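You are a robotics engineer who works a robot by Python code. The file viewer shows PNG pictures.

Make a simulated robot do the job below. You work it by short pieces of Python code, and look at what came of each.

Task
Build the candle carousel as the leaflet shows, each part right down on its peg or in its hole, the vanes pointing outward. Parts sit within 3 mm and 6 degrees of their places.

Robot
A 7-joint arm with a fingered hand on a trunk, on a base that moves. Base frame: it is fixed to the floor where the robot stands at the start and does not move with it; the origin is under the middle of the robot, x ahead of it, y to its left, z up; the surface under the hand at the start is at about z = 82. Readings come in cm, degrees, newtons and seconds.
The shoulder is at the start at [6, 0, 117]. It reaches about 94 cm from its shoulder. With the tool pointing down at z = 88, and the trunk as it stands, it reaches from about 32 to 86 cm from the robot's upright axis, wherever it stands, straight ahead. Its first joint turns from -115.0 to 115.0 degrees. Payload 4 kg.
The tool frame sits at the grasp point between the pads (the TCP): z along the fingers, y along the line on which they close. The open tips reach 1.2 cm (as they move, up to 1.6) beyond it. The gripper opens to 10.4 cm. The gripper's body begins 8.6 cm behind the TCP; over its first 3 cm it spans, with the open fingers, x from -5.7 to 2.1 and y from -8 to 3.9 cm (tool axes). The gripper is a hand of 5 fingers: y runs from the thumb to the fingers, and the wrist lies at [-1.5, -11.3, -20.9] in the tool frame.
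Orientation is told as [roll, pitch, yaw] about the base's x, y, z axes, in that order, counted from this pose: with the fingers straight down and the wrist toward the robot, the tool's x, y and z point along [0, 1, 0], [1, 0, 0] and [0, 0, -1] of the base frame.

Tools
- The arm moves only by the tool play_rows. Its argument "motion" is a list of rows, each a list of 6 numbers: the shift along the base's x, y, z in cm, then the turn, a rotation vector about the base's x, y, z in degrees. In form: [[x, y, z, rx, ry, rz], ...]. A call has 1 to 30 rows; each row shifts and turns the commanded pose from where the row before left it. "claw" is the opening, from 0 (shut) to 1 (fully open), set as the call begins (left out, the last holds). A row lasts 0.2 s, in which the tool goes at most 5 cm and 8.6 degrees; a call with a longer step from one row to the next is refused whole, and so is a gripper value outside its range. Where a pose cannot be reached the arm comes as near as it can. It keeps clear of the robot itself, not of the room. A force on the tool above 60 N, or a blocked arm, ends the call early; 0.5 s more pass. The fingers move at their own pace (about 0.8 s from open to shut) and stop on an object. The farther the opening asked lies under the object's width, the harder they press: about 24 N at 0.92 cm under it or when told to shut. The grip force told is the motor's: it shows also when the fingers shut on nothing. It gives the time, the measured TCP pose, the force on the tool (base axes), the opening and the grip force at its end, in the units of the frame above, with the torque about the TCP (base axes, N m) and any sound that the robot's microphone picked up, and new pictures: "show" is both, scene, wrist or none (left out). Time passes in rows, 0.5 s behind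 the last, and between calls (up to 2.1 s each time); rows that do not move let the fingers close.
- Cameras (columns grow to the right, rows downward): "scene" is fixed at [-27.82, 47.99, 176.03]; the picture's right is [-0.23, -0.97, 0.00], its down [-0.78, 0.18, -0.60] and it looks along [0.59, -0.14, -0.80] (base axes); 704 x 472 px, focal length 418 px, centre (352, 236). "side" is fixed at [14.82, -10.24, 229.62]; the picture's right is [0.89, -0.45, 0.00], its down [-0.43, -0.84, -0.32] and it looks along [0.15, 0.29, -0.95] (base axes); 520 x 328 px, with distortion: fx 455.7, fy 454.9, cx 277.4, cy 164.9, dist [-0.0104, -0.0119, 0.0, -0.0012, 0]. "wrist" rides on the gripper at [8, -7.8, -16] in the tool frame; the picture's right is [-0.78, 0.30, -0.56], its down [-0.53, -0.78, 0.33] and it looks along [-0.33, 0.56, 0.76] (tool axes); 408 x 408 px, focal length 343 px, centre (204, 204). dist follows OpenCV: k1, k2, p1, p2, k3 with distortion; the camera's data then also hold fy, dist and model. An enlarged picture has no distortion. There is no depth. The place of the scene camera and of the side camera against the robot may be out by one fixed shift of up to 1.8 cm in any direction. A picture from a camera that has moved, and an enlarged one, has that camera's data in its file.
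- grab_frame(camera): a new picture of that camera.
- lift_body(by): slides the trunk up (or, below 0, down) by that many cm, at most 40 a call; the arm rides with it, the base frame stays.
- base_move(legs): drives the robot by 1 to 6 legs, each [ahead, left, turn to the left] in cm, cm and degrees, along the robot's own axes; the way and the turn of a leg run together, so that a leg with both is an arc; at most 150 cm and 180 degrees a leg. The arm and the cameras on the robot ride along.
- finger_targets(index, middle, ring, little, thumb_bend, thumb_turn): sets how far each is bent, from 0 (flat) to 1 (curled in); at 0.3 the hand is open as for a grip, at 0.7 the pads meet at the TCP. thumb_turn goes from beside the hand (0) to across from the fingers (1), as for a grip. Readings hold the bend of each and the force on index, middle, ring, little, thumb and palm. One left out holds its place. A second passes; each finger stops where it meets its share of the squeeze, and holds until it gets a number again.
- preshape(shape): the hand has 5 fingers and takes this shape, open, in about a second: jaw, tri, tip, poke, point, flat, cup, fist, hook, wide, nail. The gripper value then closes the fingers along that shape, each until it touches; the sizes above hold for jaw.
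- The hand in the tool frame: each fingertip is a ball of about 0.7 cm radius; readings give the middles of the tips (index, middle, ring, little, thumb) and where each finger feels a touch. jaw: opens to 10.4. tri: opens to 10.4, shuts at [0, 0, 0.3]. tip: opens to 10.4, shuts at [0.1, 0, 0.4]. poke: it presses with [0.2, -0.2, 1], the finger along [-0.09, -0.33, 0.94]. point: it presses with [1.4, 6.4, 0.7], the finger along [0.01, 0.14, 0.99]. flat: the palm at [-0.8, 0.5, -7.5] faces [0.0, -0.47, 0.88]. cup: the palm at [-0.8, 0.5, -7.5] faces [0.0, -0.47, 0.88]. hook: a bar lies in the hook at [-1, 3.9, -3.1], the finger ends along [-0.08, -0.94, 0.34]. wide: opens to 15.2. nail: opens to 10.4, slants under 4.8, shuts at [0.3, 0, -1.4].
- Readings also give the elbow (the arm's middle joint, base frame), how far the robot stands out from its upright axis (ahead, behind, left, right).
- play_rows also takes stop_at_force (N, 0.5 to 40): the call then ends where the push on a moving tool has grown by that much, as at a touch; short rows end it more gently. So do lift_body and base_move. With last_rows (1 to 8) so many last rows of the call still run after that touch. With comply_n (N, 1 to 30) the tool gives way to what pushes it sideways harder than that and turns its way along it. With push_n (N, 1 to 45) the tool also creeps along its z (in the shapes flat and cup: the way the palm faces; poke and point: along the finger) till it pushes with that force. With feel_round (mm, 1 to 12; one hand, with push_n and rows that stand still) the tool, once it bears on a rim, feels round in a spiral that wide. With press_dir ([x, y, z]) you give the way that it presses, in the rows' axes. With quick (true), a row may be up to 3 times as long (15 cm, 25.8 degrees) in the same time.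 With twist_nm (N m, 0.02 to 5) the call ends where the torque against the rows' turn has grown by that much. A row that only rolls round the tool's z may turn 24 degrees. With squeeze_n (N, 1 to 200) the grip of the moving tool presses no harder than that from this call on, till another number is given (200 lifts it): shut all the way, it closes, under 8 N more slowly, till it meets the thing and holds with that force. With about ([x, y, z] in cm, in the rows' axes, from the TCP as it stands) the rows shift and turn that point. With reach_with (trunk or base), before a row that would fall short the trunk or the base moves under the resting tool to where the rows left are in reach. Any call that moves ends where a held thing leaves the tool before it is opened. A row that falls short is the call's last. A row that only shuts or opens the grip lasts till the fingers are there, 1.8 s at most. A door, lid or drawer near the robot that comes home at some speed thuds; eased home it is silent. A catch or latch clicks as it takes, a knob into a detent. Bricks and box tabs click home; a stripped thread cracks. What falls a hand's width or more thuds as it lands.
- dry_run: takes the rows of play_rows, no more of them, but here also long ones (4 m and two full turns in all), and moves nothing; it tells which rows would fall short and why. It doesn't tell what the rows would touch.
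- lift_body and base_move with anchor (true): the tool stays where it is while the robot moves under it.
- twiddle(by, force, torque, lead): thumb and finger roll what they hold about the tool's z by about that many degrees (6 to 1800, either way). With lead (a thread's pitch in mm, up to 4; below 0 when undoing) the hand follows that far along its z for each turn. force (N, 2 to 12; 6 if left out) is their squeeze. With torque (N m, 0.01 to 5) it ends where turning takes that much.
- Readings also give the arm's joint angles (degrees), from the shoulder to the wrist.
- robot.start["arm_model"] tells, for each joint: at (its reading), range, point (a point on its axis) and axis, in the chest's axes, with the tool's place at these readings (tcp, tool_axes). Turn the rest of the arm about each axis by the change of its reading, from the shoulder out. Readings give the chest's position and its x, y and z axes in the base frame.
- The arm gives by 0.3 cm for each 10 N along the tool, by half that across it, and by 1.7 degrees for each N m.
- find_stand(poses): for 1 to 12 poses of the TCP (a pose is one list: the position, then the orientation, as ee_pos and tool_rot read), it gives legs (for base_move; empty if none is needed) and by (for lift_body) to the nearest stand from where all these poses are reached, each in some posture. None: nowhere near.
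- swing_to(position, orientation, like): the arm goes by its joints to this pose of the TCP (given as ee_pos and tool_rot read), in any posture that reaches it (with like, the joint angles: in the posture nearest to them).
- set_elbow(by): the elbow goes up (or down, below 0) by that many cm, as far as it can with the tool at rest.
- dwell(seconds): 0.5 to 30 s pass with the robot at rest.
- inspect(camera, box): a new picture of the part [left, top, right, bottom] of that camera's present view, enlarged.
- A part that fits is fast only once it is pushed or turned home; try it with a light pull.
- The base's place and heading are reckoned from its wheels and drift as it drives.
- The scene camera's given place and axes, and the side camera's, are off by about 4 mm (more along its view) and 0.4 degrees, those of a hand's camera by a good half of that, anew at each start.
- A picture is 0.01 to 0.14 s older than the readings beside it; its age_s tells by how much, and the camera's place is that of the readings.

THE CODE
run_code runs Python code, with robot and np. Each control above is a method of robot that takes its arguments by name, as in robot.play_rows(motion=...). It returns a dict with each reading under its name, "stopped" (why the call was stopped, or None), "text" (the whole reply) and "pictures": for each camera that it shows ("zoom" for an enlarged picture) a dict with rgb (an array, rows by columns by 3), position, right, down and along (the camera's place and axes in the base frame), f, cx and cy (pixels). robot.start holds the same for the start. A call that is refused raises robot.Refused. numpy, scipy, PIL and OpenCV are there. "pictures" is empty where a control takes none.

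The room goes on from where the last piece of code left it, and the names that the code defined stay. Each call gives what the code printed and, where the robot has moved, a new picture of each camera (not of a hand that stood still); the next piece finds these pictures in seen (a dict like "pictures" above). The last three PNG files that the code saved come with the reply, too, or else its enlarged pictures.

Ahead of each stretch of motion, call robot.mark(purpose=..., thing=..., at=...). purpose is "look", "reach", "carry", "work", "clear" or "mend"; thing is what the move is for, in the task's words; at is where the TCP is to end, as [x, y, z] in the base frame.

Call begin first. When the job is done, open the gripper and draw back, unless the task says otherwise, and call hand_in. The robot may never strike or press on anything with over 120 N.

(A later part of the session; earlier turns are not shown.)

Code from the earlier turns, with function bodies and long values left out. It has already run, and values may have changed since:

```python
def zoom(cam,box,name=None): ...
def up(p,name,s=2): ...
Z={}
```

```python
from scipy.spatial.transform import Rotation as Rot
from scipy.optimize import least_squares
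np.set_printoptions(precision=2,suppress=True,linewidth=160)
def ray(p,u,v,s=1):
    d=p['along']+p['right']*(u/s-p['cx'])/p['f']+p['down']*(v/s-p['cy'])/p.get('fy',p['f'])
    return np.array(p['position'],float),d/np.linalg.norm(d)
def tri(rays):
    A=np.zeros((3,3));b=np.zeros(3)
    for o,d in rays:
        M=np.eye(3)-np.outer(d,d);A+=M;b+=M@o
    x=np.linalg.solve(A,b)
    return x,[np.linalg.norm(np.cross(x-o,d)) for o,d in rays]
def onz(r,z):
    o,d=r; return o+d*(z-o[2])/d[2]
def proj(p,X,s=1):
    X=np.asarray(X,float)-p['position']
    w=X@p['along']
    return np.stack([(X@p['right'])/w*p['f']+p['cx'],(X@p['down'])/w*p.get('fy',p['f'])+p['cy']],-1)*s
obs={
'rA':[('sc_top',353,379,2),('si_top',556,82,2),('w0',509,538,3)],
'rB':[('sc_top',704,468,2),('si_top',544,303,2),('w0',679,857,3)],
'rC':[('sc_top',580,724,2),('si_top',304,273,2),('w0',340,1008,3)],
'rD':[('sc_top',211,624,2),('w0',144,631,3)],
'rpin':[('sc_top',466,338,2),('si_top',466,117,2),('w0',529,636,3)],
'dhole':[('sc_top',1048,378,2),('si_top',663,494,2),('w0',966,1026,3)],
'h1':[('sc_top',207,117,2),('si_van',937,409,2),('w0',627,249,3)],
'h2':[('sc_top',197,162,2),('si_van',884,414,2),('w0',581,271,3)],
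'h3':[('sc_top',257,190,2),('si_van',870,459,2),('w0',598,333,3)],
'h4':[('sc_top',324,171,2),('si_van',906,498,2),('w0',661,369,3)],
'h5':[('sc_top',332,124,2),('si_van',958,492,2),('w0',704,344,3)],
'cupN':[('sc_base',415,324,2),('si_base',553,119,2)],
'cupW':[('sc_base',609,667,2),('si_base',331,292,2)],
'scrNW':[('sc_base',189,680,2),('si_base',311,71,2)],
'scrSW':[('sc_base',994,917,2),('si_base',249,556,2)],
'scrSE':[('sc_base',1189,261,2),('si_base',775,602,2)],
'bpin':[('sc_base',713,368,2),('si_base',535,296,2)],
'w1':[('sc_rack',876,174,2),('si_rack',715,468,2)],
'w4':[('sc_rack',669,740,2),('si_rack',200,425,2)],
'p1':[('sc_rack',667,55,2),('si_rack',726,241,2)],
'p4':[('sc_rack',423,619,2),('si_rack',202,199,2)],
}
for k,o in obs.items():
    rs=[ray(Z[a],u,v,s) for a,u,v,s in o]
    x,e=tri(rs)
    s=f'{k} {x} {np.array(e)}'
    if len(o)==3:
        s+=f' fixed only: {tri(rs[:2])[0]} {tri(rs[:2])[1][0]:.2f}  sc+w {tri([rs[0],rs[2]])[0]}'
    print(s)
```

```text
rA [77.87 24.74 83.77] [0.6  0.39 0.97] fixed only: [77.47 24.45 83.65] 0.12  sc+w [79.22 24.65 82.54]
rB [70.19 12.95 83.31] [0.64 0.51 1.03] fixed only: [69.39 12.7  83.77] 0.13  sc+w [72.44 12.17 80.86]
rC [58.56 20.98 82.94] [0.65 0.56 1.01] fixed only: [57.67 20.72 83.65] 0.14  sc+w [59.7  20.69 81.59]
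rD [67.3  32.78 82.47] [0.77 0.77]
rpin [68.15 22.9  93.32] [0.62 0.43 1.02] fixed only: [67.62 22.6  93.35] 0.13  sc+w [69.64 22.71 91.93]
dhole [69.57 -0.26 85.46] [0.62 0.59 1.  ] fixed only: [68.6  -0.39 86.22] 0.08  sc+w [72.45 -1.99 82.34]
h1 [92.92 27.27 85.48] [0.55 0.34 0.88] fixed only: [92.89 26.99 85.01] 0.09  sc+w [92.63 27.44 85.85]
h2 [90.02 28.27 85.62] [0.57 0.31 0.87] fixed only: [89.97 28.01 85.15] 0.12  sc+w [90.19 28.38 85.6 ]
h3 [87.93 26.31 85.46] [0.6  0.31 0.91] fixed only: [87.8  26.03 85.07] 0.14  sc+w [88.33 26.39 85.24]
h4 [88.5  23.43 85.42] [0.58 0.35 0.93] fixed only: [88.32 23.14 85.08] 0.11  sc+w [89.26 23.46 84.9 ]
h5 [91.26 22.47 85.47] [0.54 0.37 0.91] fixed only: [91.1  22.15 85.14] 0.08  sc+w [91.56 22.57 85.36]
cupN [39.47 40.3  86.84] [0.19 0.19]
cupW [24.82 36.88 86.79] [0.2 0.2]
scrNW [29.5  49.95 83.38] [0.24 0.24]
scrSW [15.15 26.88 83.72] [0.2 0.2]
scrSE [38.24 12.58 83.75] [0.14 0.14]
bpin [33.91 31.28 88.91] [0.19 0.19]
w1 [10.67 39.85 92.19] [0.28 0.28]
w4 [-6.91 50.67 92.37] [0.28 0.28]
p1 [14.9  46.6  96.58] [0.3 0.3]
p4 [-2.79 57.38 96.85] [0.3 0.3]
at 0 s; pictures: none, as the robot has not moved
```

```python
import time
def camof(k): return 'scene' if k.startswith('sc') else 'side' if k.startswith('si') else 'wrist'
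def corr(p,dp,dr):
    q=dict(p);R=Rot.from_rotvec(np.radians(dr)).as_matrix()
    q['position']=p['position']+dp
    for a in('right','down','along'): q[a]=R@p[a]
    return q
keys=list(obs)
def unpack(x):
    c={'scene':(x[0:3]+x[3:6],x[6:9]),'side':(x[0:3]+x[9:12],x[12:15]),'wrist':(x[15:18],x[18:21])}
    return c,x[21:].reshape(-1,3)
def res(x):
    c,P=unpack(x);r=[x[0:3]/1.0,x[3:6]/.3,x[6:9]/.25,x[9:12]/.3,x[12:15]/.25,x[15:18]/.15,x[18:21]/.15]
    for k,X in zip(keys,P):
        for a,u,v,s in obs[k]:
            r.append((proj(corr(Z[a],*c[camof(a)]),X,s)-[u,v])/s/0.7)
    d=dict(zip(keys,P))
    for grp in(['rA','rB','rC','rD'],['h1','h2','h3','h4','h5'],['cupN','cupW'],['scrNW','scrSW','scrSE'],['w1','w4'],['p1','p4']):
        zs=np.array([d[g][2] for g in grp]);r.append((zs-zs.mean())/0.02)
    return np.concatenate(r)
x0=np.concatenate([np.zeros(21)]+[tri([ray(Z[a],u,v,s) for a,u,v,s in obs[k]])[0] for k in keys])
sol=least_squares(res,x0);c0,P=unpack(sol.x)
print(sol.cost,sol.x[:21].reshape(-1,3))
for k,X in zip(keys,P):print(k,X)
def R0(a,u,v,s=2): return ray(corr(Z[a],*c0[camof(a)]),u,v,s)
for n,o in {'tree':[('sc_van',345,263),('si_van',491,43)],'blue':[('sc_top',962,706),('si_top',294,463)],'snow':[('sc_rack',382,187),('si_rack',666,71)],'hubtip':[('sc_top',263,76),('si_van',936,432)],
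 'v6':[('sc_van',983,215),('si_van',722,455)],'v2':[('sc_van',738,675),('si_van',223,411)],'v6o':[('sc_van',876,200),('si_van',723,374)],'tcorner':[('sc_top',1351,289)]}.items():
    if len(o)>1: print(n,tri([R0(*a) for a in o]))
    else: print(n,onz(R0(*o[0]),82))
```

```text
6.432825807279197 [[ 1.12  0.63  0.35]
 [ 0.13  0.15  0.04]
 [ 0.24  0.06 -0.06]
 [-0.03 -0.1  -0.  ]
 [-0.07 -0.11  0.14]
 [-0.03 -0.01 -0.01]
 [-0.01  0.04  0.02]]
rA [79.24 25.27 83.14]
rB [71.18 13.42 83.14]
rC [59.32 21.5  83.14]
rD [67.37 33.35 83.14]
rpin [69.29 23.4  92.97]
dhole [70.39  0.25 85.58]
h1 [94.64 27.85 84.66]
h2 [91.82 28.86 84.66]
h3 [89.56 26.86 84.66]
h4 [90.1  23.96 84.66]
h5 [92.94 22.98 84.66]
cupN [41.03 41.19 86.32]
cupW [26.25 37.74 86.32]
scrNW [30.92 50.89 82.99]
scrSW [16.58 27.65 82.99]
scrSE [39.88 13.26 82.99]
bpin [35.41 32.1  88.42]
w1 [12.04 40.7  91.62]
w4 [-5.67 51.63 91.62]
p1 [16.24 47.46 96.23]
p4 [-1.52 58.38 96.23]
tree (array([81.78, 57.59, 89.3 ]), [np.float64(0.039298300945723806), np.float64(0.0392983009457392)])
blue (array([51.45, 10.67, 89.37]), [np.float64(0.04394419863130422), np.float64(0.043944198631317745)])
snow (array([17.11, 58.9 , 88.82]), [np.float64(0.026164369829329664), np.float64(0.026164369829324952)])
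hubtip (array([92.08, 25.87, 88.05]), [np.float64(0.0921474906557026), np.float64(0.09214749065567032)])
v6 (array([81.43, 30.38, 86.77]), [np.float64(0.15873700548119574), np.float64(0.15873700548118425)])
v2 (array([57.95, 45.14, 86.11]), [np.float64(0.1121269237071087), np.float64(0.11212692370710214)])
v6o (array([84.28, 34.7 , 86.22]), [np.float64(0.07309555076455516), np.float64(0.07309555076454338)])
tcorner [ 76.48 -15.33  82.  ]
at 0 s; pictures: none, as the robot has not moved
```

```python
up(zoom('scene',[380,150,704,472]),'a')
up(zoom('side',[0,140,330,328]),'b')
up(zoom('scene',[350,10,490,130]),'c')
AM=robot.start['arm_model']
q0=np.array(AM['at']);PT=np.array(AM['point']);AX=np.array(AM['axis']);AX/=np.linalg.norm(AX,axis=1)[:,None];LIM=np.array(AM['range'])
def fk(q,allp=False):
    R=np.eye(3);t=np.zeros(3);pts=[]
    for i in range(7):
        pts.append(R@PT[i]+t)
        Ri=Rot.from_rotvec(AX[i]*np.radians(q[i]-q0[i])).as_matrix()
        t=t+R@(PT[i]-Ri@PT[i]);R=R@Ri
    p=R@np.array(AM['tcp'])+t;Rt=R@np.array(AM['tool_axes']).T
    return (p,Rt,pts) if allp else (p,Rt)
ang=np.radians(-31.7);e1=np.array([np.cos(ang),np.sin(ang),0]);e2=np.array([-np.sin(ang),np.cos(ang),0])
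def T2B(s,t,z=0): return s*e1+t*e2+np.array([0,0,z])
def B2T(p): return np.array([p@e1,p@e2,p[2]])
# candidate stands emulated by moving the poses instead of the robot
def emu(stand,s,t,z,yawT):
    ss,tt,h=stand
    p=T2B(s,t,z)-T2B(ss,tt);p=Rot.from_euler('z',-h,degrees=True).apply(p)
    y=(yawT-31.7-h+180)%360-180
    return [*map(float,p),0,0,float(y)]
poses={'disc':(59.8,37.2,84.5,40),'blue':(38.2,36.1,87,40),'snow':(-16.4,59.1,87,130),'tree':(39.4,92,86.5,85),'post4':(-31.9,48.9,93,140),'cand4':(-31.9,41,90,140),'hub':(64.8,70.4,86,70),'roof':(46.7,56.3,89,80),
'v1':(18.7,70,86,180),'v6':(53.3,70,86,180),'v6f':(53.3,70,86,0),'cN':(13.3,35.2,91,0),'cE':(24,45.9,91,90),'cF':(13.3,56.6,91,180),'cW':(2.6,45.9,91,270),'pSE':(20.5,38.7,96,110),'mid':(13.3,45.9,86,110),'top':(13.3,45.9,112,110)}
for stand in [(28,7.5,58),(25,8,58),(32,7.5,70)]:
    out={}
    for k,v in poses.items():
        r=robot.find_stand(poses=[emu(stand,*v)])
        if r.get('legs') or r.get('by'): out[k]=(r.get('legs'),r.get('by'))
    print(stand,out)
print(r)
```

```text
(28, 7.5, 58) {'blue': ([[-7.5, 0.0, 0.0]], 0.0), 'tree': ([[15.0, 0.0, 0.0]], 0.0), 'post4': ([[0.0, 7.5, 0.0]], 0.0), 'hub': ([[7.5, 0.0, 0.0]], 0.0), 'v1': ([[7.5, 0.0, 0.0]], 0.0), 'v6': ([[7.5, -15.0, 0.0]], 0.0), 'v6f': ([[7.5, 0.0, 0.0]], 0.0), 'pSE': ([[-7.5, 0.0, 0.0]], 0.0)}
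(25, 8, 58) {'blue': ([[-7.5, 0.0, 0.0]], 0.0), 'tree': ([[15.0, 0.0, 0.0]], 0.0), 'hub': ([[0.0, -7.5, 0.0]], 0.0), 'v1': ([[7.5, 0.0, 0.0]], 0.0), 'v6': ([[15.0, -7.5, 0.0]], 0.0), 'v6f': ([[7.5, 0.0, 0.0]], 0.0), 'pSE': ([[-7.5, 0.0, 0.0]], 0.0)}
(32, 7.5, 70) {'blue': ([[-7.5, 0.0, 0.0]], 0.0), 'tree': ([[15.0, 0.0, 0.0]], 0.0), 'post4': ([[0.0, 7.5, 0.0]], 0.0), 'cand4': ([[7.5, 0.0, 0.0]], 0.0), 'v1': ([[7.5, 0.0, 0.0]], 0.0), 'v6': ([[15.0, -7.5, 0.0]], 0.0), 'v6f': ([], -10.0), 'pSE': ([[-7.5, 0.0, 0.0]], 0.0)}
{'stopped': None, 'text': 'legs: []\nby: 0.0', 'legs': [], 'by': 0.0, 'pictures': {}}
at 0 s; pictures: scene, wrist, side, a.png, b.png, c.png
```

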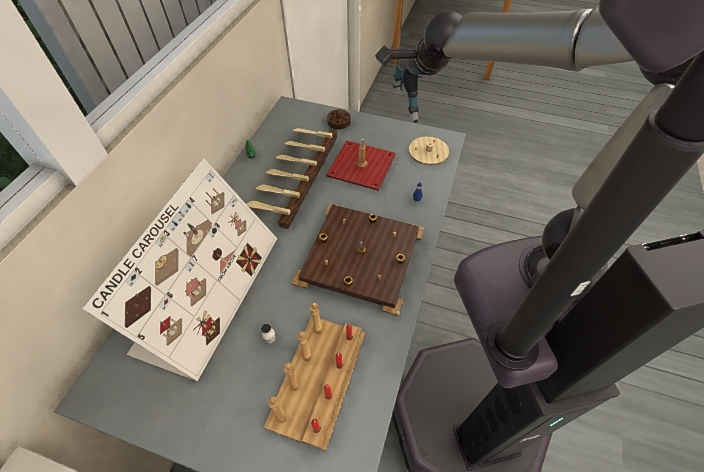

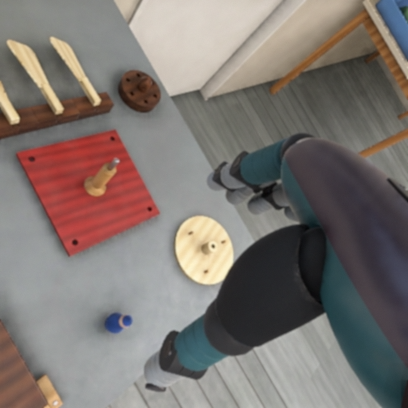

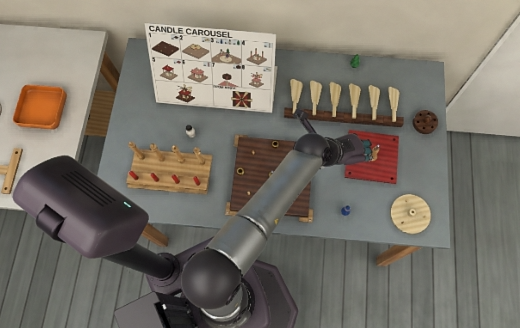

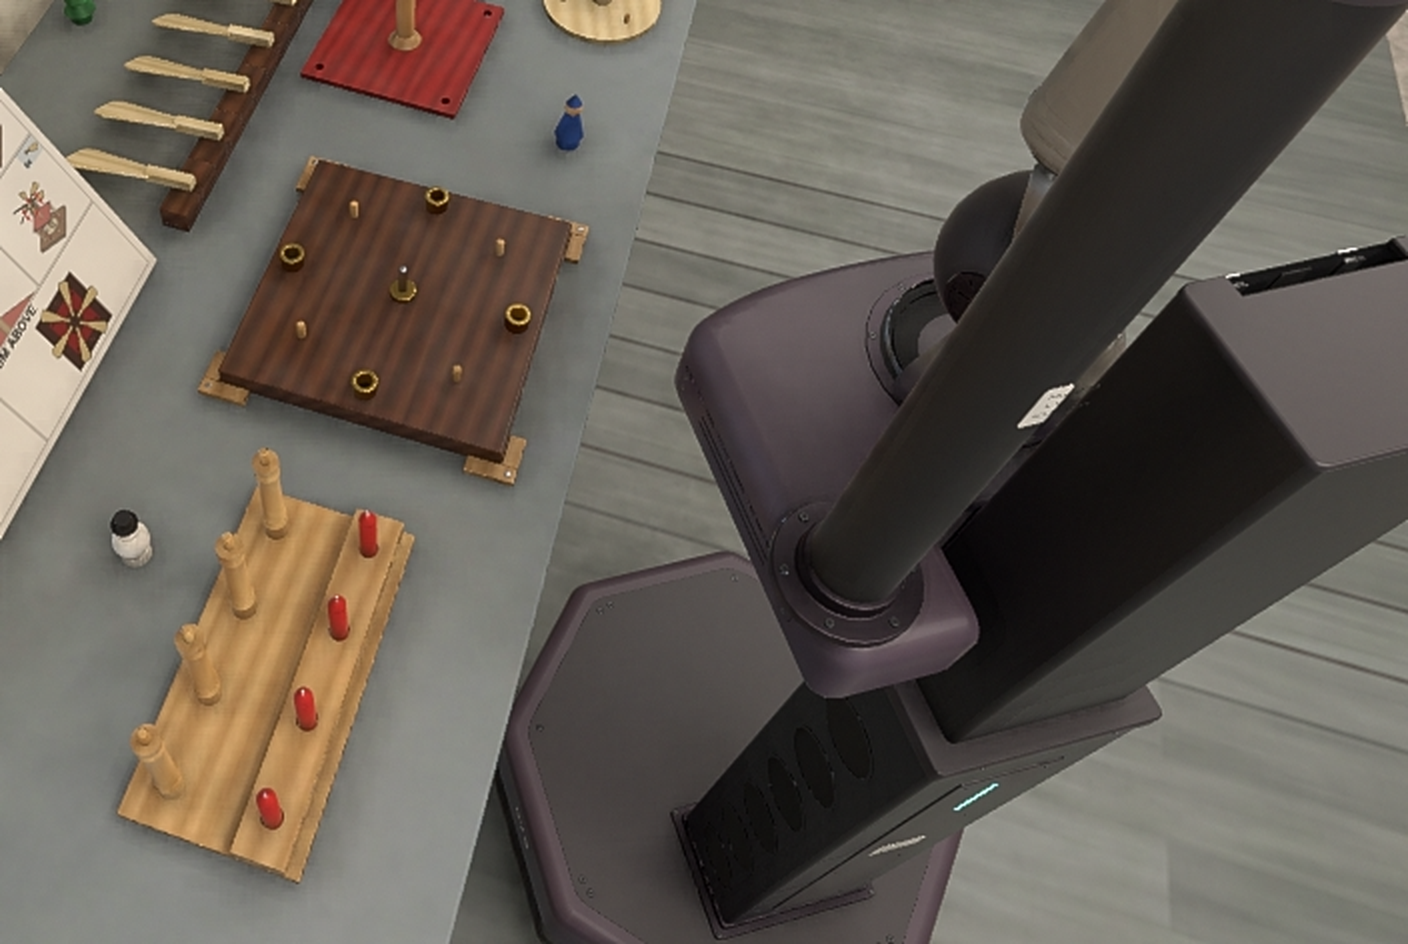

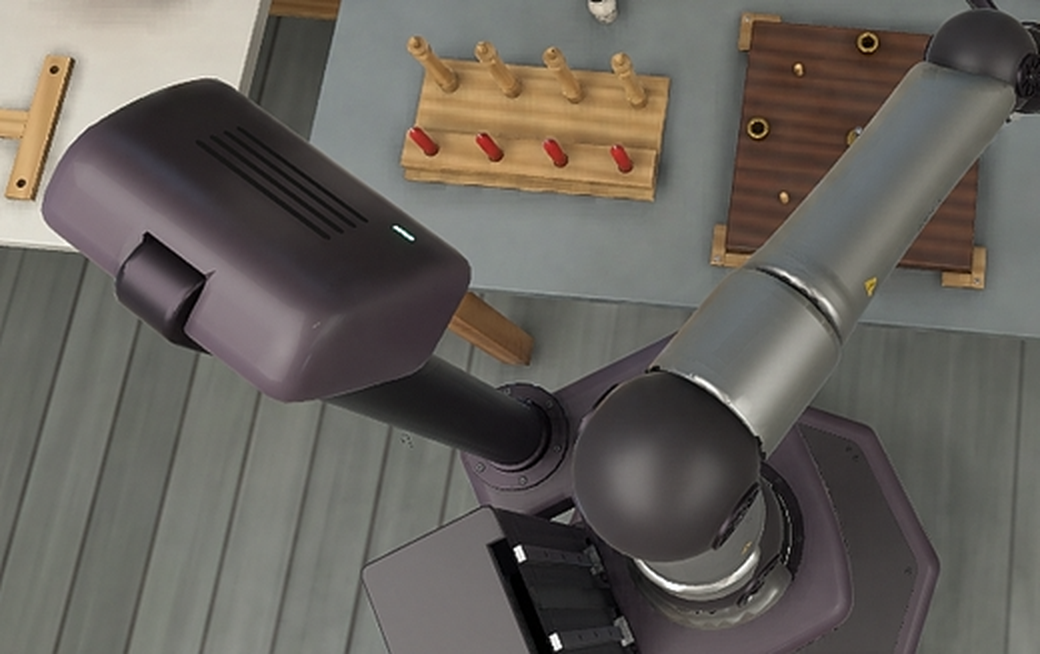

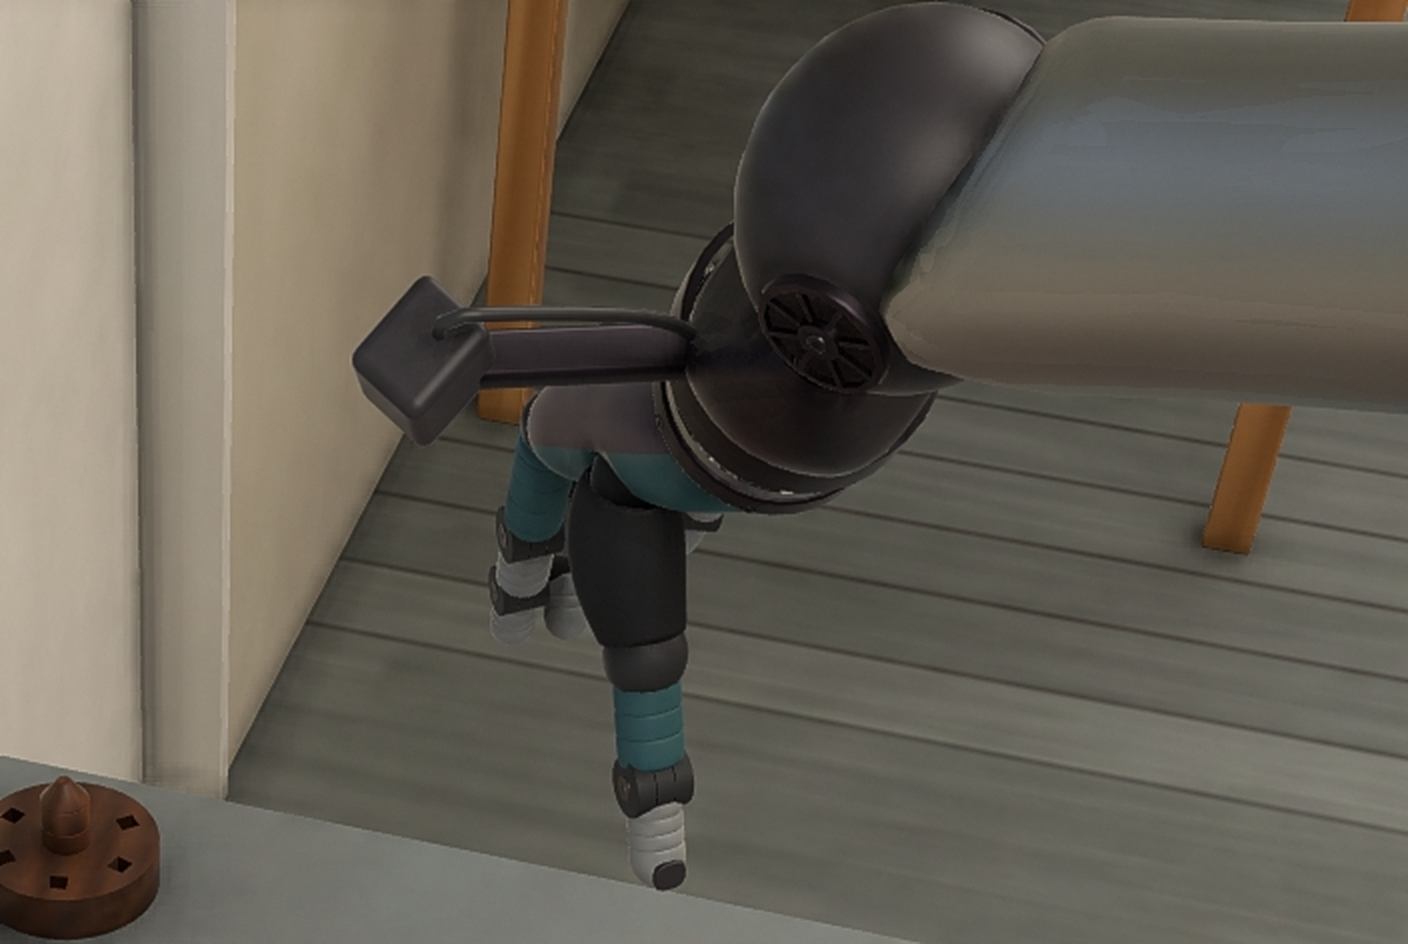

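```python
from scipy.interpolate import CubicSpline
RREF=np.array([[0,1,0],[1,0,0],[0,0,-1.]]).T
def Rof(rot): return Rot.from_euler('xyz',rot,degrees=True).as_matrix()@RREF
def rotof(R): return Rot.from_matrix(R@RREF.T).as_euler('xyz',degrees=True)
def Ryaw(yawT,lean=0):
    # yawT: direction of the tool's y in table axes; lean>0: the hand leans toward its -x side
    return Rof([0,0,yawT-31.7])@Rot.from_euler('y',lean,degrees=True).as_matrix()
last=robot.start
LOG=[]
def upd(r,pr=True):
    global last
    last=r;LOG.append({k:v for k,v in r.items() if k!='pictures'})
    if pr: st()
    return r
def st():
    r=last
    print('t',r['time_s'],'pos',np.array(r['ee_pos']),'T',B2T(np.array(r['ee_pos'])),'rot',r['tool_rot'],'F',r['wrist_force'],'M',r['moment'],'gap',r['finger_gap'],'grip',r['grasp_force'],'ff',r['finger forces'],'stop',r['stopped'])
    for l in r['text'].split('\n'):
        if not any(l.startswith(k) for k in ('time_s','ee_pos','tool_rot','wrist_force','moment','finger_gap','grasp_force','shape','bend','finger forces','fingertips','joint angles','elbow','trunk travel','robot x','stands out','chest')): print('   >',l)
def P(): return np.array(last['ee_pos'],float)
def RR(): return Rof(last['tool_rot'])
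def wrap(a): return (a+180)%360-180
def plan(wps,R1=None,dyaw=None,vmax=4.2,acc=1.1,rmax=7.5,rspan=(0,1),p0=None,R0_=None,rad=4.0,vend=0.5):
    # rounded polyline with eased speed; the turn is spread over rspan of the way
    p0=P() if p0 is None else np.array(p0,float);Ra=RR() if R0_ is None else R0_
    pts=[p0]+[np.array(w,float) for w in wps];path=[pts[0]]
    for i in range(1,len(pts)-1):
        a,b,c=pts[i-1],pts[i],pts[i+1];la=np.linalg.norm(b-a);lc=np.linalg.norm(c-b)
        ra=min(rad,la*(0.5 if i>1 else 0.6));rc=min(rad,lc*(0.5 if i<len(pts)-2 else 0.6))
        A=b+(a-b)/la*ra;C=b+(c-b)/lc*rc
        for u in np.linspace(0,1,12): path.append((1-u)**2*A+2*u*(1-u)*b+u*u*C)
    path.append(pts[-1]);path=np.array(path)
    sl=np.concatenate([[0],np.cumsum(np.linalg.norm(np.diff(path,axis=0),axis=1)+1e-9)]);L=sl[-1]
    if R1 is None: R1=Ra
    D=R1@Ra.T
    yw=np.degrees(np.arctan2(D[1,0]-D[0,1],D[0,0]+D[1,1]))
    ya=np.degrees(np.arctan2(Ra[1,1],Ra[0,1]));yb=np.degrees(np.arctan2(R1[1,1],R1[0,1]));yw=wrap(yb-ya)
    if dyaw is not None: yw=yw+360*round((dyaw-yw)/360)
    Rz=lambda a:Rot.from_euler('z',a,degrees=True).as_matrix()
    loc=Rot.from_matrix((Rz(yw)@Ra).T@R1).as_rotvec()
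    def Rat(u):
        w=np.clip((u-rspan[0])/(rspan[1]-rspan[0]),0,1);w=0.6*w+0.4*(3*w*w-2*w**3)
        return Rz(yw*w)@Ra@Rot.from_rotvec(loc*w).as_matrix()
    U=np.linspace(0,1,801);X=np.stack([np.interp(U*L,sl,path[:,k]) for k in range(3)],1);Rs=[Rat(u) for u in U]
    da=np.degrees(Rot.from_matrix(np.array([Rs[i+1]@Rs[i].T for i in range(800)])).magnitude())
    ds=np.maximum(L/800,da*vmax/rmax);S=np.concatenate([[0],np.cumsum(ds)]);Sm=(S[1:]+S[:-1])/2
    v=np.minimum(vmax,np.minimum(np.sqrt(0.25+2*acc*Sm),np.sqrt(vend**2+2*acc*(S[-1]-Sm))))
    Tm=np.concatenate([[0],np.cumsum(ds/v)]);n=max(1,int(np.ceil(Tm[-1])))
    us=np.interp(np.linspace(0,Tm[-1],n+1),Tm,U)
    Xs=np.stack([np.interp(us*L,sl,path[:,k]) for k in range(3)],1);Rs=[Rat(u) for u in us]
    rows=[[*map(float,Xs[i+1]-Xs[i]),*map(float,np.degrees(Rot.from_matrix(Rs[i+1]@Rs[i].T).as_rotvec()))] for i in range(n)]
    return rows
def dry(rows):
    t=robot.dry_run(motion=rows[:30])['text'];print('dry',len(rows),t);return t
def play(rows,pr=True,**k):
    while len(rows)>30:
        upd(robot.play_rows(motion=rows[:30],**k),False);rows=rows[30:]
        if last['stopped']: st();return last
    return upd(robot.play_rows(motion=rows,**k),pr)
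def mark(purpose,thing,at): robot.mark(purpose=purpose,thing=thing,at=[float(round(v,2)) for v in at])
tgt=np.array([70.4,0.25,92.0])
rows=plan([tgt+[0,0,6],tgt],Ryaw(25),rad=8)
dry(rows)
mark('reach','turntable disc',[70.4,0.25,85.1])
upd(robot.preshape(shape='tri'));print(last['fingertips'],last['bend'])
play(rows,claw=0.42);print(last['fingertips'],last['bend'],last['joint angles'],last['chest position'])
```

```text
dry 13 every row is in reach
fingertips at the last pose, as now bent (base frame): [[76.1, 0.0, 91.8], [76.0, -1.7, 91.7], [75.8, -3.4, 92.1], [75.4, -4.9, 94.0], [64.4, 0.8, 91.9]]
t 0.9 pos [ 48.61  18.75 119.36] T [ 31.51  41.5  119.36] rot [0.0, 0.1, 0.1] F [-0.6, -1.0, -0.1] M [0.0, -0.01, 0.0] gap 10.2 grip 0.1 ff [0.0, 0.0, 0.0, 0.0, 0.0, 0.0] stop None
[[0.88, 5.82, 0.37], [-0.9, 5.99, 0.39], [-2.49, -0.79, -4.99], [-3.71, -0.79, -5.66], [-0.08, -5.87, 0.21]] [0.31, 0.3, 0.92, 0.92, 0.3, 0.97]
t 4.8 pos [70.3  -0.04 92.06] T [59.83 36.91 92.06] rot [-0.1, 0.3, -6.5] F [0.2, 0.5, -0.3] M [-0.02, -0.01, 0.01] gap 4.36 grip 0.1 ff [0.0, 0.0, 0.1, 0.0, 0.0, 0.0] stop None
   > joints allow a turn about the tool's z of: [110.0, -110.0]
[[0.86, 2.93, 0.33], [-0.92, 2.87, 0.42], [-2.46, -0.8, -5.61], [-3.57, -0.94, -6.22], [0.01, -2.99, 0.34]] [0.53, 0.53, 0.95, 0.96, 0.53, 1.0] [-0.3, 53.2, -0.8, 81.9, -22.8, 8.9, 28.1] [0.28, 0.05, 116.99]
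at 5 s; pictures: scene, wrist, side
```

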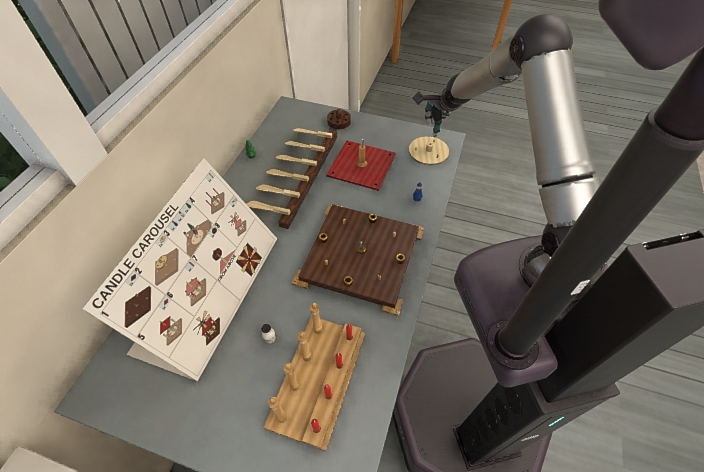

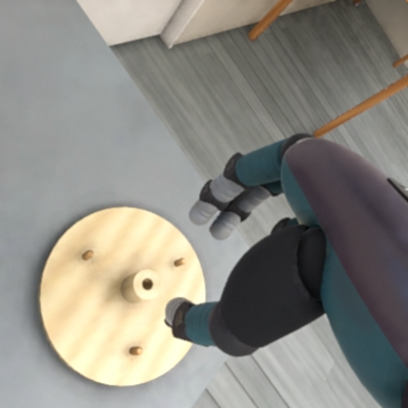

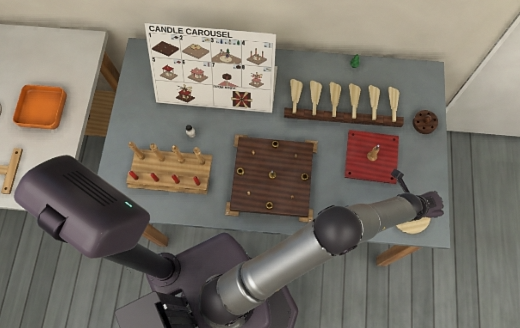

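```python
def zs(name,cam,box):
    p=zoom(cam,box);p['cam']=cam;p['stand']=STAND
    if cam=='wrist':
        p['Rt']=np.array([p['right'],p['down'],p['along']]).T@WC.T
    Z[name]=p;return p
STAND=0
w=robot.start['pictures']['wrist'];Rs_=Rof(robot.start['tool_rot'])
WC=Rs_.T@np.array([w['right'],w['down'],w['along']]).T;print(WC, Rs_.T@(w['position']-robot.start['ee_pos']))
for k in Z:
    Z[k]['cam']=camof(k);Z[k]['stand']=0
Z['w0']['Rt']=Rs_
r=robot.grab_frame(camera='wrist');print(r.keys(),r['text'])
up(zs('w1','wrist',[30,170,260,400]),'a',3)
print(Z['w1']['position']-Z['w1']['Rt']@np.array([8,-7.8,-16]),rotof(Z['w1']['Rt']))
up(zs('si_base2','side',[222,130,322,226]),'b',3)
up(zs('sc_h1','scene',[385,85,490,170]),'c',2)
```

```text
[[-0.78 -0.53 -0.34]
 [ 0.3  -0.78  0.55]
 [-0.56  0.33  0.76]] [  8.1   -7.74 -16.  ]
dict_keys(['stopped', 'text', 'taken', 'pictures']) taken
[70.4   0.21 91.99] [-0.14  0.21 -6.52]
at 5 s; pictures: a.png, b.png, c.png
```

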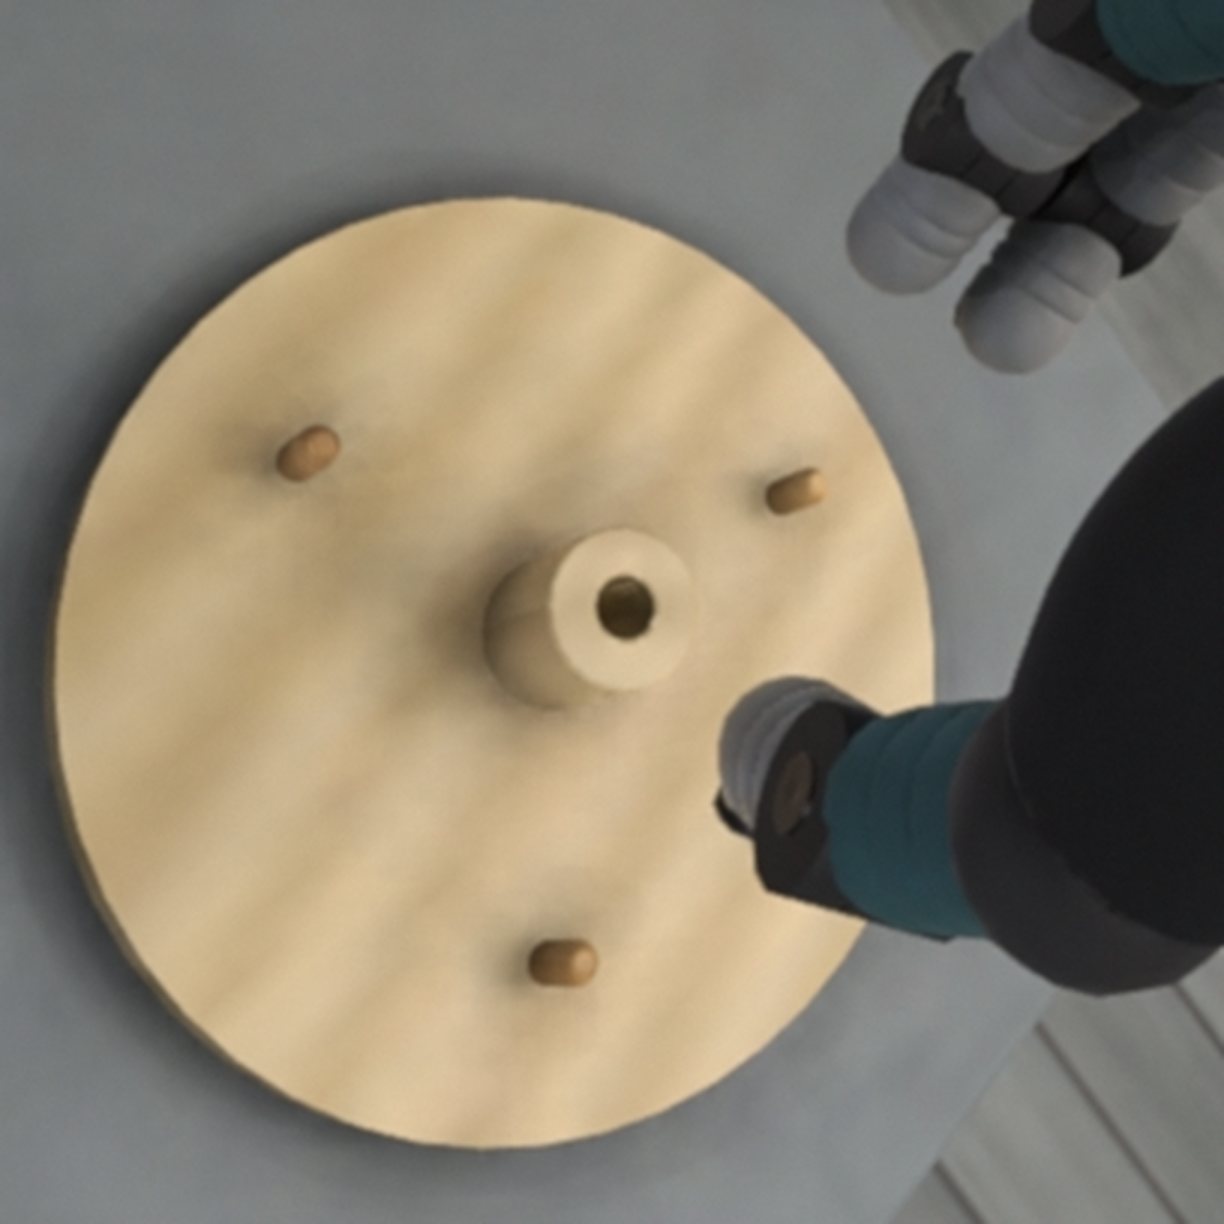

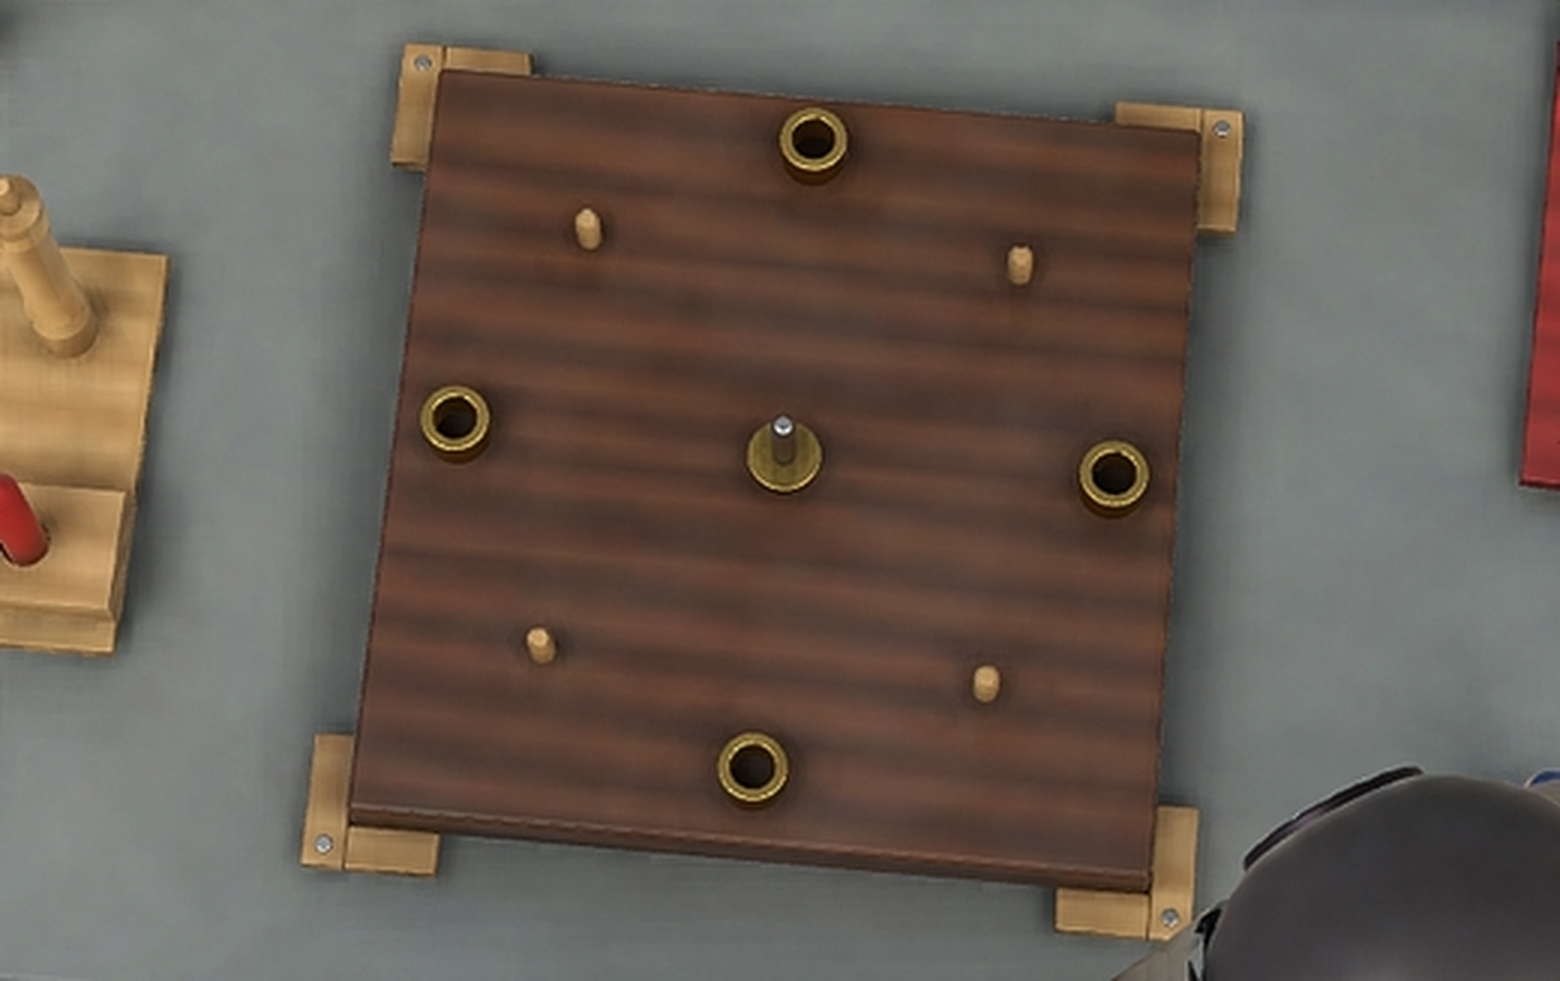

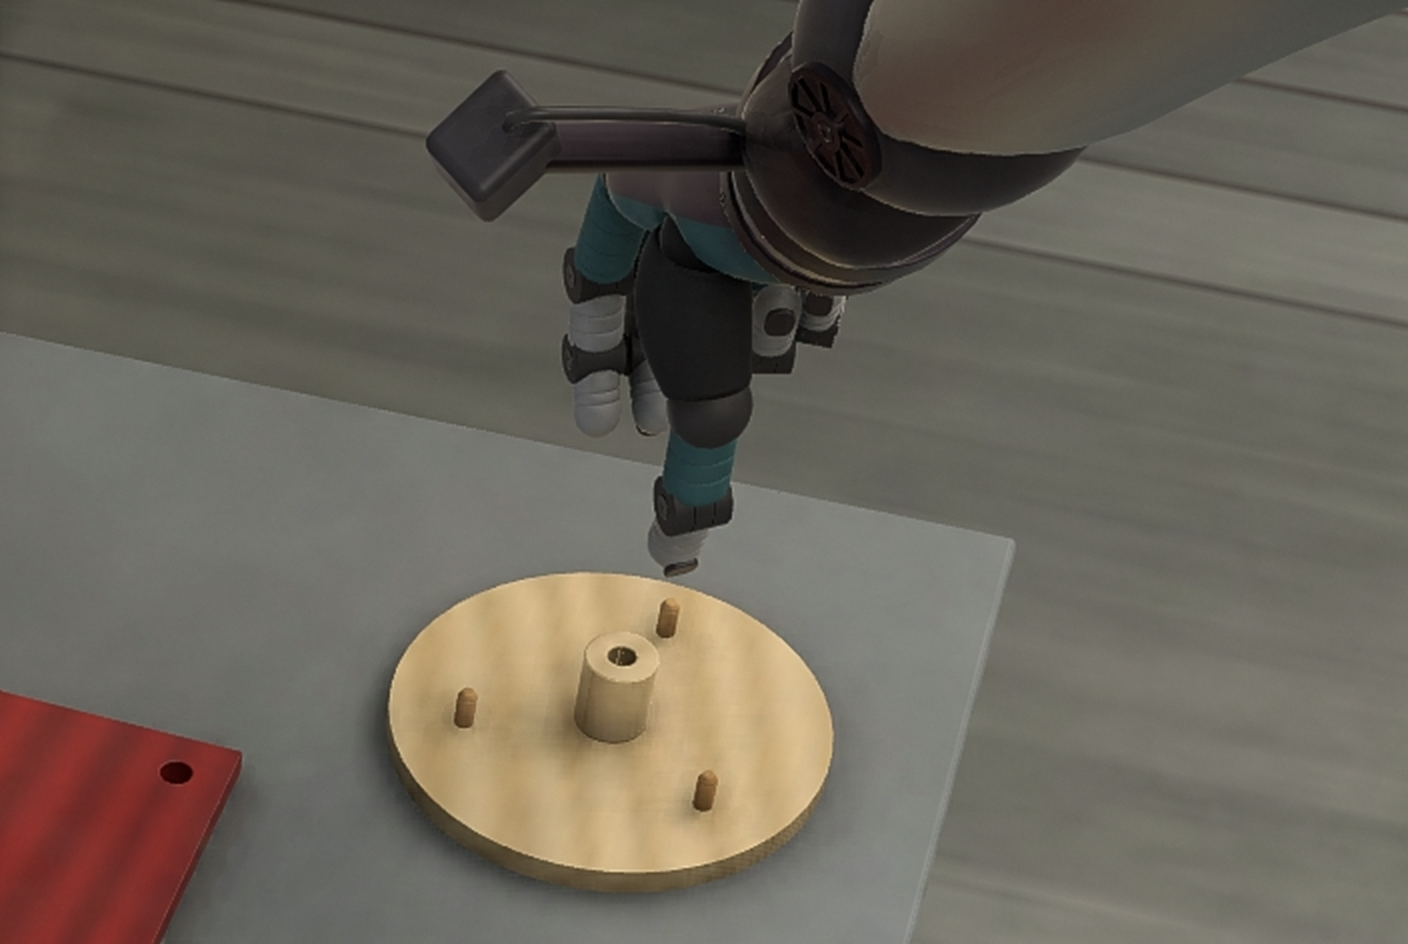

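```python
from scipy.sparse import lil_matrix
def addo(pic,s,**d):
    for k,(u,v) in d.items(): obs.setdefault(k,[]).append((pic,u,v,s))
addo('sc_base',2,cupE=(804,171),cupS=(1021,487),gNW=(438,516),gNE=(581,193),gSE=(974,296),gSW=(858,634),collar=(712,425),scrNE=(476,81))
addo('si_base2',3,cupN=(813,139),cupE=(1113,473),cupS=(753,767),cupW=(455,419),gNW=(587,217),gNE=(1021,254),gSE=(987,674),gSW=(539,637),bpin=(783,425),collar=(785,454),scrNW=(422,63),scrNE=(1221,129),scrSE=(1170,917),scrSW=(323,844))
addo('w1',3,dhole=(626,607),da=(324,441),db=(814,482),dc=(583,962))
addo('sc_h1',2,dhole=(621,656),da=(467,693),db=(670,603),dc=(707,776))
addo('w0',3,da=(869,962),db=(1019,1003),dc=(940,1138))
addo('si_top',2,da=(629,428),db=(731,519),dc=(606,552))
WOFF=np.array([8.04,-7.78,-16.0])
def toolpose(p): return p['position']-p['Rt']@WOFF,p['Rt']
# known points of the hand: (picture, wrist picture that gives the pose, tool point, u, v, s)
TOBS=[('w1','w1',[0.86,2.93,0.33],903,238,3),('w1','w1',[-0.92,2.87,0.42],1014,315,3),('sc_h1','w1',[0.86,2.93,0.33],596,412,2),
      ('w0','w0',[0.62,5.73,0.23],978,733,3),('w0','w0',[-1.1,5.88,0.39],1065,793,3),('w0','w0',[-2.81,5.94,0.02],1164,839,3)]
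GROUPS=[['rA','rB','rC','rD'],['h1','h2','h3','h4','h5'],['cupN','cupW','cupE','cupS'],['scrNW','scrSW','scrSE','scrNE'],['w1','w4'],['p1','p4'],['gNW','gNE','gSE','gSW'],['da','db','dc']]
SQUARES=[(['cupE','cupN','cupW','cupS'],'bpin'),(['gNE','gNW','gSW','gSE'],'bpin'),(['rA','rD','rC','rB'],'rpin')]
COAX=[('collar','bpin')]
LM={};CAL={}
NST=1
def rv(d): return Rot.from_rotvec(np.radians(d)).as_matrix()
def fixcam(p,c,name=None):
    # camera in the world frame (= base frame at the start)
    q=dict(p)
    if p['cam']=='wrist':
        n=c['pn'].get(p.get('pose_id',name),np.zeros(6))
        R=rv(n[3:])@p['Rt']@rv(c['w'][3:])@p['Rt'].T;pos=p['position']+p['Rt']@c['w'][:3]+n[:3]
        if p['stand']>0:
            d=c['st'][p['stand']-1];S=rv([0,0,d[3]]);pos=S@(pos-PIV)+PIV+d[:3];R=S@R
    else:
        d=c[p['cam']];R=rv(d[3:]);pos=p['position']+c['sh']+d[:3]
    q['position']=pos
    for a in('right','down','along'): q[a]=R@p[a]
    return q
PIV=np.array([35.4,32.1,85.])
def st2w(X,stand,c=None):
    c=c or CAL
    if stand==0: return np.array(X,float)
    d=c['st'][stand-1];return (np.array(X)-PIV)@rv([0,0,d[3]]).T+PIV+d[:3]
def w2st(X,stand=None,c=None):
    c=c or CAL;stand=STAND if stand is None else stand
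    if stand==0: return np.array(X,float)
    d=c['st'][stand-1];return (np.array(X)-PIV-d[:3])@rv([0,0,d[3]])+PIV
def BA(pr=True):
    keys=list(obs);wp=sorted({Z[a].get('pose_id',a) for k in keys for a,*_ in obs[k] if Z[a]['cam']=='wrist'})
    n0=21+4*(NST-1);n1=n0+6*len(wp)
    def un(x):
        return dict(sh=x[0:3],scene=x[3:9],side=x[9:15],w=x[15:21],st=x[21:n0].reshape(-1,4),pn=dict(zip(wp,x[n0:n1].reshape(-1,6)))),dict(zip(keys,x[n1:].reshape(-1,3)))
    byp={}
    for k in keys:
        for a,u,v,s in obs[k]: byp.setdefault(a,[]).append((k,u/s,v/s))
    def res(x,det=False):
        c,d=un(x);r=[c['sh']/1.0,c['scene']/[.3,.3,.3,.25,.25,.25],c['side']/[.3,.3,.3,.25,.25,.25],c['w']/[.15,.15,.15,.15,.15,.15],(c['st']/[2,2,.1,2]).ravel()]
        r+=[n/[.05,.05,.05,.1,.1,.1] for n in c['pn'].values()]
        cams={a:fixcam(Z[a],c,a) for a in set(byp)|{t[0] for t in TOBS}};D={}
        for a,l in byp.items():
            e=proj(cams[a],np.array([d[k] for k,_,_ in l]))-np.array([[u,v] for _,u,v in l]);r.append(e.ravel()/0.8);D[a]=dict(zip([k for k,_,_ in l],e))
        for a,b,tp,u,v,s in TOBS:
            pp,Rt=toolpose(Z[b]);n=c['pn'].get(Z[b].get('pose_id',b),np.zeros(6));cp=Z[b]['position']
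            X=st2w(rv(n[3:])@(pp+Rt@np.array(tp)-cp)+cp+n[:3],Z[b]['stand'],c)
            e=proj(cams[a],X)-np.array([u,v])/s;sg=0.07*cams[a]['f']/np.linalg.norm(X-cams[a]['position']);r.append(e/sg);D.setdefault('tool',{})[a+str(tp)]=e/sg
        for g in GROUPS:
            zz=np.array([d[k][2] for k in g]);r.append((zz-zz.mean())/0.02)
        for g,cn in SQUARES:
            v=[complex(*(d[k]-d[cn])[:2])*(-1j)**i for i,k in enumerate(g)];v=np.array(v)-np.mean(v);r+=[v.real/0.02,v.imag/0.02]
        for a,b in COAX: r.append((d[a]-d[b])[:2]/0.02)
        return D if det else np.concatenate(r)
    x0=np.zeros(n1)
    if CAL:
        x0[:21]=np.concatenate([CAL[k] for k in('sh','scene','side','w')]);x0[21:21+CAL['st'].size]=CAL['st'].ravel()
    cc=un(np.concatenate([x0,np.zeros(3)]))[0]
    x0=np.concatenate([x0]+[LM[k] if k in LM else tri([ray(fixcam(Z[a],cc,a),u,v,s) for a,u,v,s in obs[k]])[0] for k in keys])
    sol=least_squares(res,x0,loss='soft_l1',f_scale=2.0);c,d=un(sol.x);CAL.update(c);LM.update(d)
    if pr:
        print('cost',sol.cost,{k:c[k] for k in('sh','scene','side','w','st')})
        for k,n in c['pn'].items(): print(' pose',k,n)
        D=res(sol.x,True)
        for a in D:
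            print(' ',a,'rms %.2f'%np.sqrt(np.mean(np.array(list(D[a].values()))**2)),{k:e for k,e in D[a].items() if np.abs(e).max()>1.5})
BA()
for k in LM: print(k,LM[k],B2T(LM[k]))
```

```text
cost 15.14043528053707 {'sh': array([0.73, 0.46, 0.55]), 'scene': array([ 0.08,  0.18,  0.03,  0.34,  0.14, -0.09]), 'side': array([-0.01, -0.13,  0.02, -0.08, -0.1 ,  0.09]), 'w': array([-0.04, -0.27,  0.06,  0.1 , -0.05,  0.04]), 'st': array([], shape=(0, 4), dtype=float64)}
 pose w0 [ 0.   -0.01 -0.   -0.05  0.02  0.02]
 pose w1 [-0.    0.01  0.    0.03 -0.01 -0.01]
  sc_top rms 0.16 {}
  si_top rms 0.24 {}
  w0 rms 0.30 {}
  w1 rms 0.26 {}
  sc_h1 rms 0.27 {}
  si_van rms 0.22 {}
  sc_base rms 0.27 {}
  si_base rms 0.28 {}
  si_base2 rms 0.29 {}
  sc_rack rms 0.27 {}
  si_rack rms 0.29 {}
  tool rms 0.48 {}
rA [79.13 25.13 82.72] [54.12 62.97 82.72]
rB [71.02 13.23 82.72] [53.47 48.58 82.72]
rC [59.12 21.35 82.72] [39.08 49.23 82.72]
rD [67.23 33.25 82.72] [39.73 63.62 82.72]
rpin [69.13 23.24 92.62] [46.6  56.1  92.62]
dhole [70.18  0.03 85.18] [59.69 36.9  85.18]
h1 [94.62 27.71 84.22] [65.94 73.29 84.22]
h2 [91.79 28.73 84.22] [63.   72.67 84.22]
h3 [89.52 26.72 84.22] [62.12 69.77 84.22]
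h4 [90.06 23.8  84.22] [64.11 67.57 84.22]
h5 [92.9  22.82 84.22] [67.05 68.23 84.22]
cupN [40.75 41.16 85.99] [13.04 56.43 85.99]
cupW [25.94 37.66 85.99] [ 2.28 45.67 85.99]
scrNW [30.62 50.87 82.64] [-0.69 59.37 82.64]
scrSW [16.19 27.55 82.64] [-0.7  31.95 82.64]
scrSE [39.56 13.1  82.65] [26.77 31.93 82.65]
bpin [35.1  32.01 88.11] [13.04 45.68 88.11]
w1 [11.66 40.65 91.31] [-11.44  40.72  91.31]
w4 [-6.11 51.64 91.31] [-32.33  40.72  91.31]
p1 [15.89 47.43 95.95] [-11.4   48.71  95.95]
p4 [-1.93 58.41 95.96] [-32.34  48.68  95.96]
cupE [44.25 26.36 85.99] [23.79 45.68 85.99]
cupS [29.45 22.86 85.99] [13.04 34.92 85.99]
gNW [32.77 41.92 86.13] [ 5.85 52.88 86.13]
gNE [45.01 34.34 86.13] [20.24 52.87 86.13]
gSE [37.42 22.11 86.13] [20.22 38.48 86.13]
gSW [25.19 29.68 86.13] [ 5.83 38.49 86.13]
collar [35.1  32.01 84.84] [13.04 45.68 84.84]
scrNE [53.98 36.45 82.65] [26.78 59.38 82.65]
da [71.11  4.32 83.86] [58.23 41.04 83.86]
db [73.47 -2.88 83.86] [64.02 36.16 83.86]
dc [66.02 -1.34 83.86] [56.88 33.55 83.86]
at 5 s; pictures: none, as the robot has not moved
```

```python
def sync():
    p=robot.grab_frame(camera='wrist')['pictures']['wrist']
    Rt=Rot.from_matrix(np.array([p['right'],p['down'],p['along']]).T@WC.T).as_matrix()
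    global last
    last=dict(last);last['ee_pos']=list(p['position']-Rt@WOFF);last['tool_rot']=list(np.round(rotof(Rt),2))
    return P()
def shut(sq,**k): 
    play([[0]*6],claw=0,squeeze_n=sq,**k);print(np.array(last['fingertips'])[[0,1,4]])
sync()
R=Ryaw(25);tgt=np.array([70.22,0.03,84.75])-0.1*R[:,1]
mark('reach','turntable disc',tgt)
r=play(plan([tgt+[0,0,3],tgt],R,vmax=2.5,acc=0.6,vend=0.3),show='wrist')
p=r['pictures']['wrist'];print(RR().T@(p['position']-P()), RR().T@np.array([p['right'],p['down'],p['along']]).T-WC)
r=shut(14,show='wrist')
p=last['pictures']['wrist'];print(RR().T@(p['position']-P()), rotof(np.array([p['right'],p['down'],p['along']]).T@WC.T))
```

```text
t 6.6 pos [70.15  0.05 86.06] T [59.66 36.9  86.06] rot [0.0, 0.3, -7.2] F [-2.6, 0.7, 23.7] M [0.07, 0.81, 0.0] gap 4.66 grip 0.1 ff [0.0, 0.1, 0.1, 0.1, 26.5, 0.0] stop None
   > touch: [-, -, -, -, [-0.08, -3.22, 0.91]]
   > joints allow a turn about the tool's z of: [110.0, -110.0]
[  8.12  -7.59 -15.92] [[ 0. -0.  0.]
 [ 0.  0.  0.]
 [-0.  0. -0.]]
t 9.7 pos [69.88 -0.01 86.06] T [59.46 36.71 86.06] rot [0.0, 0.2, -7.2] F [-8.5, 0.9, 22.8] M [0.05, 0.5, 0.01] gap 1.1 grip 13.9 ff [2.1, 0.1, 0.0, 0.1, 27.7, 0.0] stop None
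   > mean force: [-4.18, 0.8, 23.12]
   > touch: [[0.73, -0.27, 0.71], -, -, -, [-0.05, -2.11, 0.78]]
   > joints allow a turn about the tool's z of: [110.0, -110.0]
[[ 0.6  -0.22  0.06]
 [-0.98 -0.32 -0.2 ]
 [-0.09 -1.98  0.09]]
[  8.15  -7.73 -15.83] [ 0.05  0.11 -7.03]
at 10 s; pictures: scene, wrist, side
```

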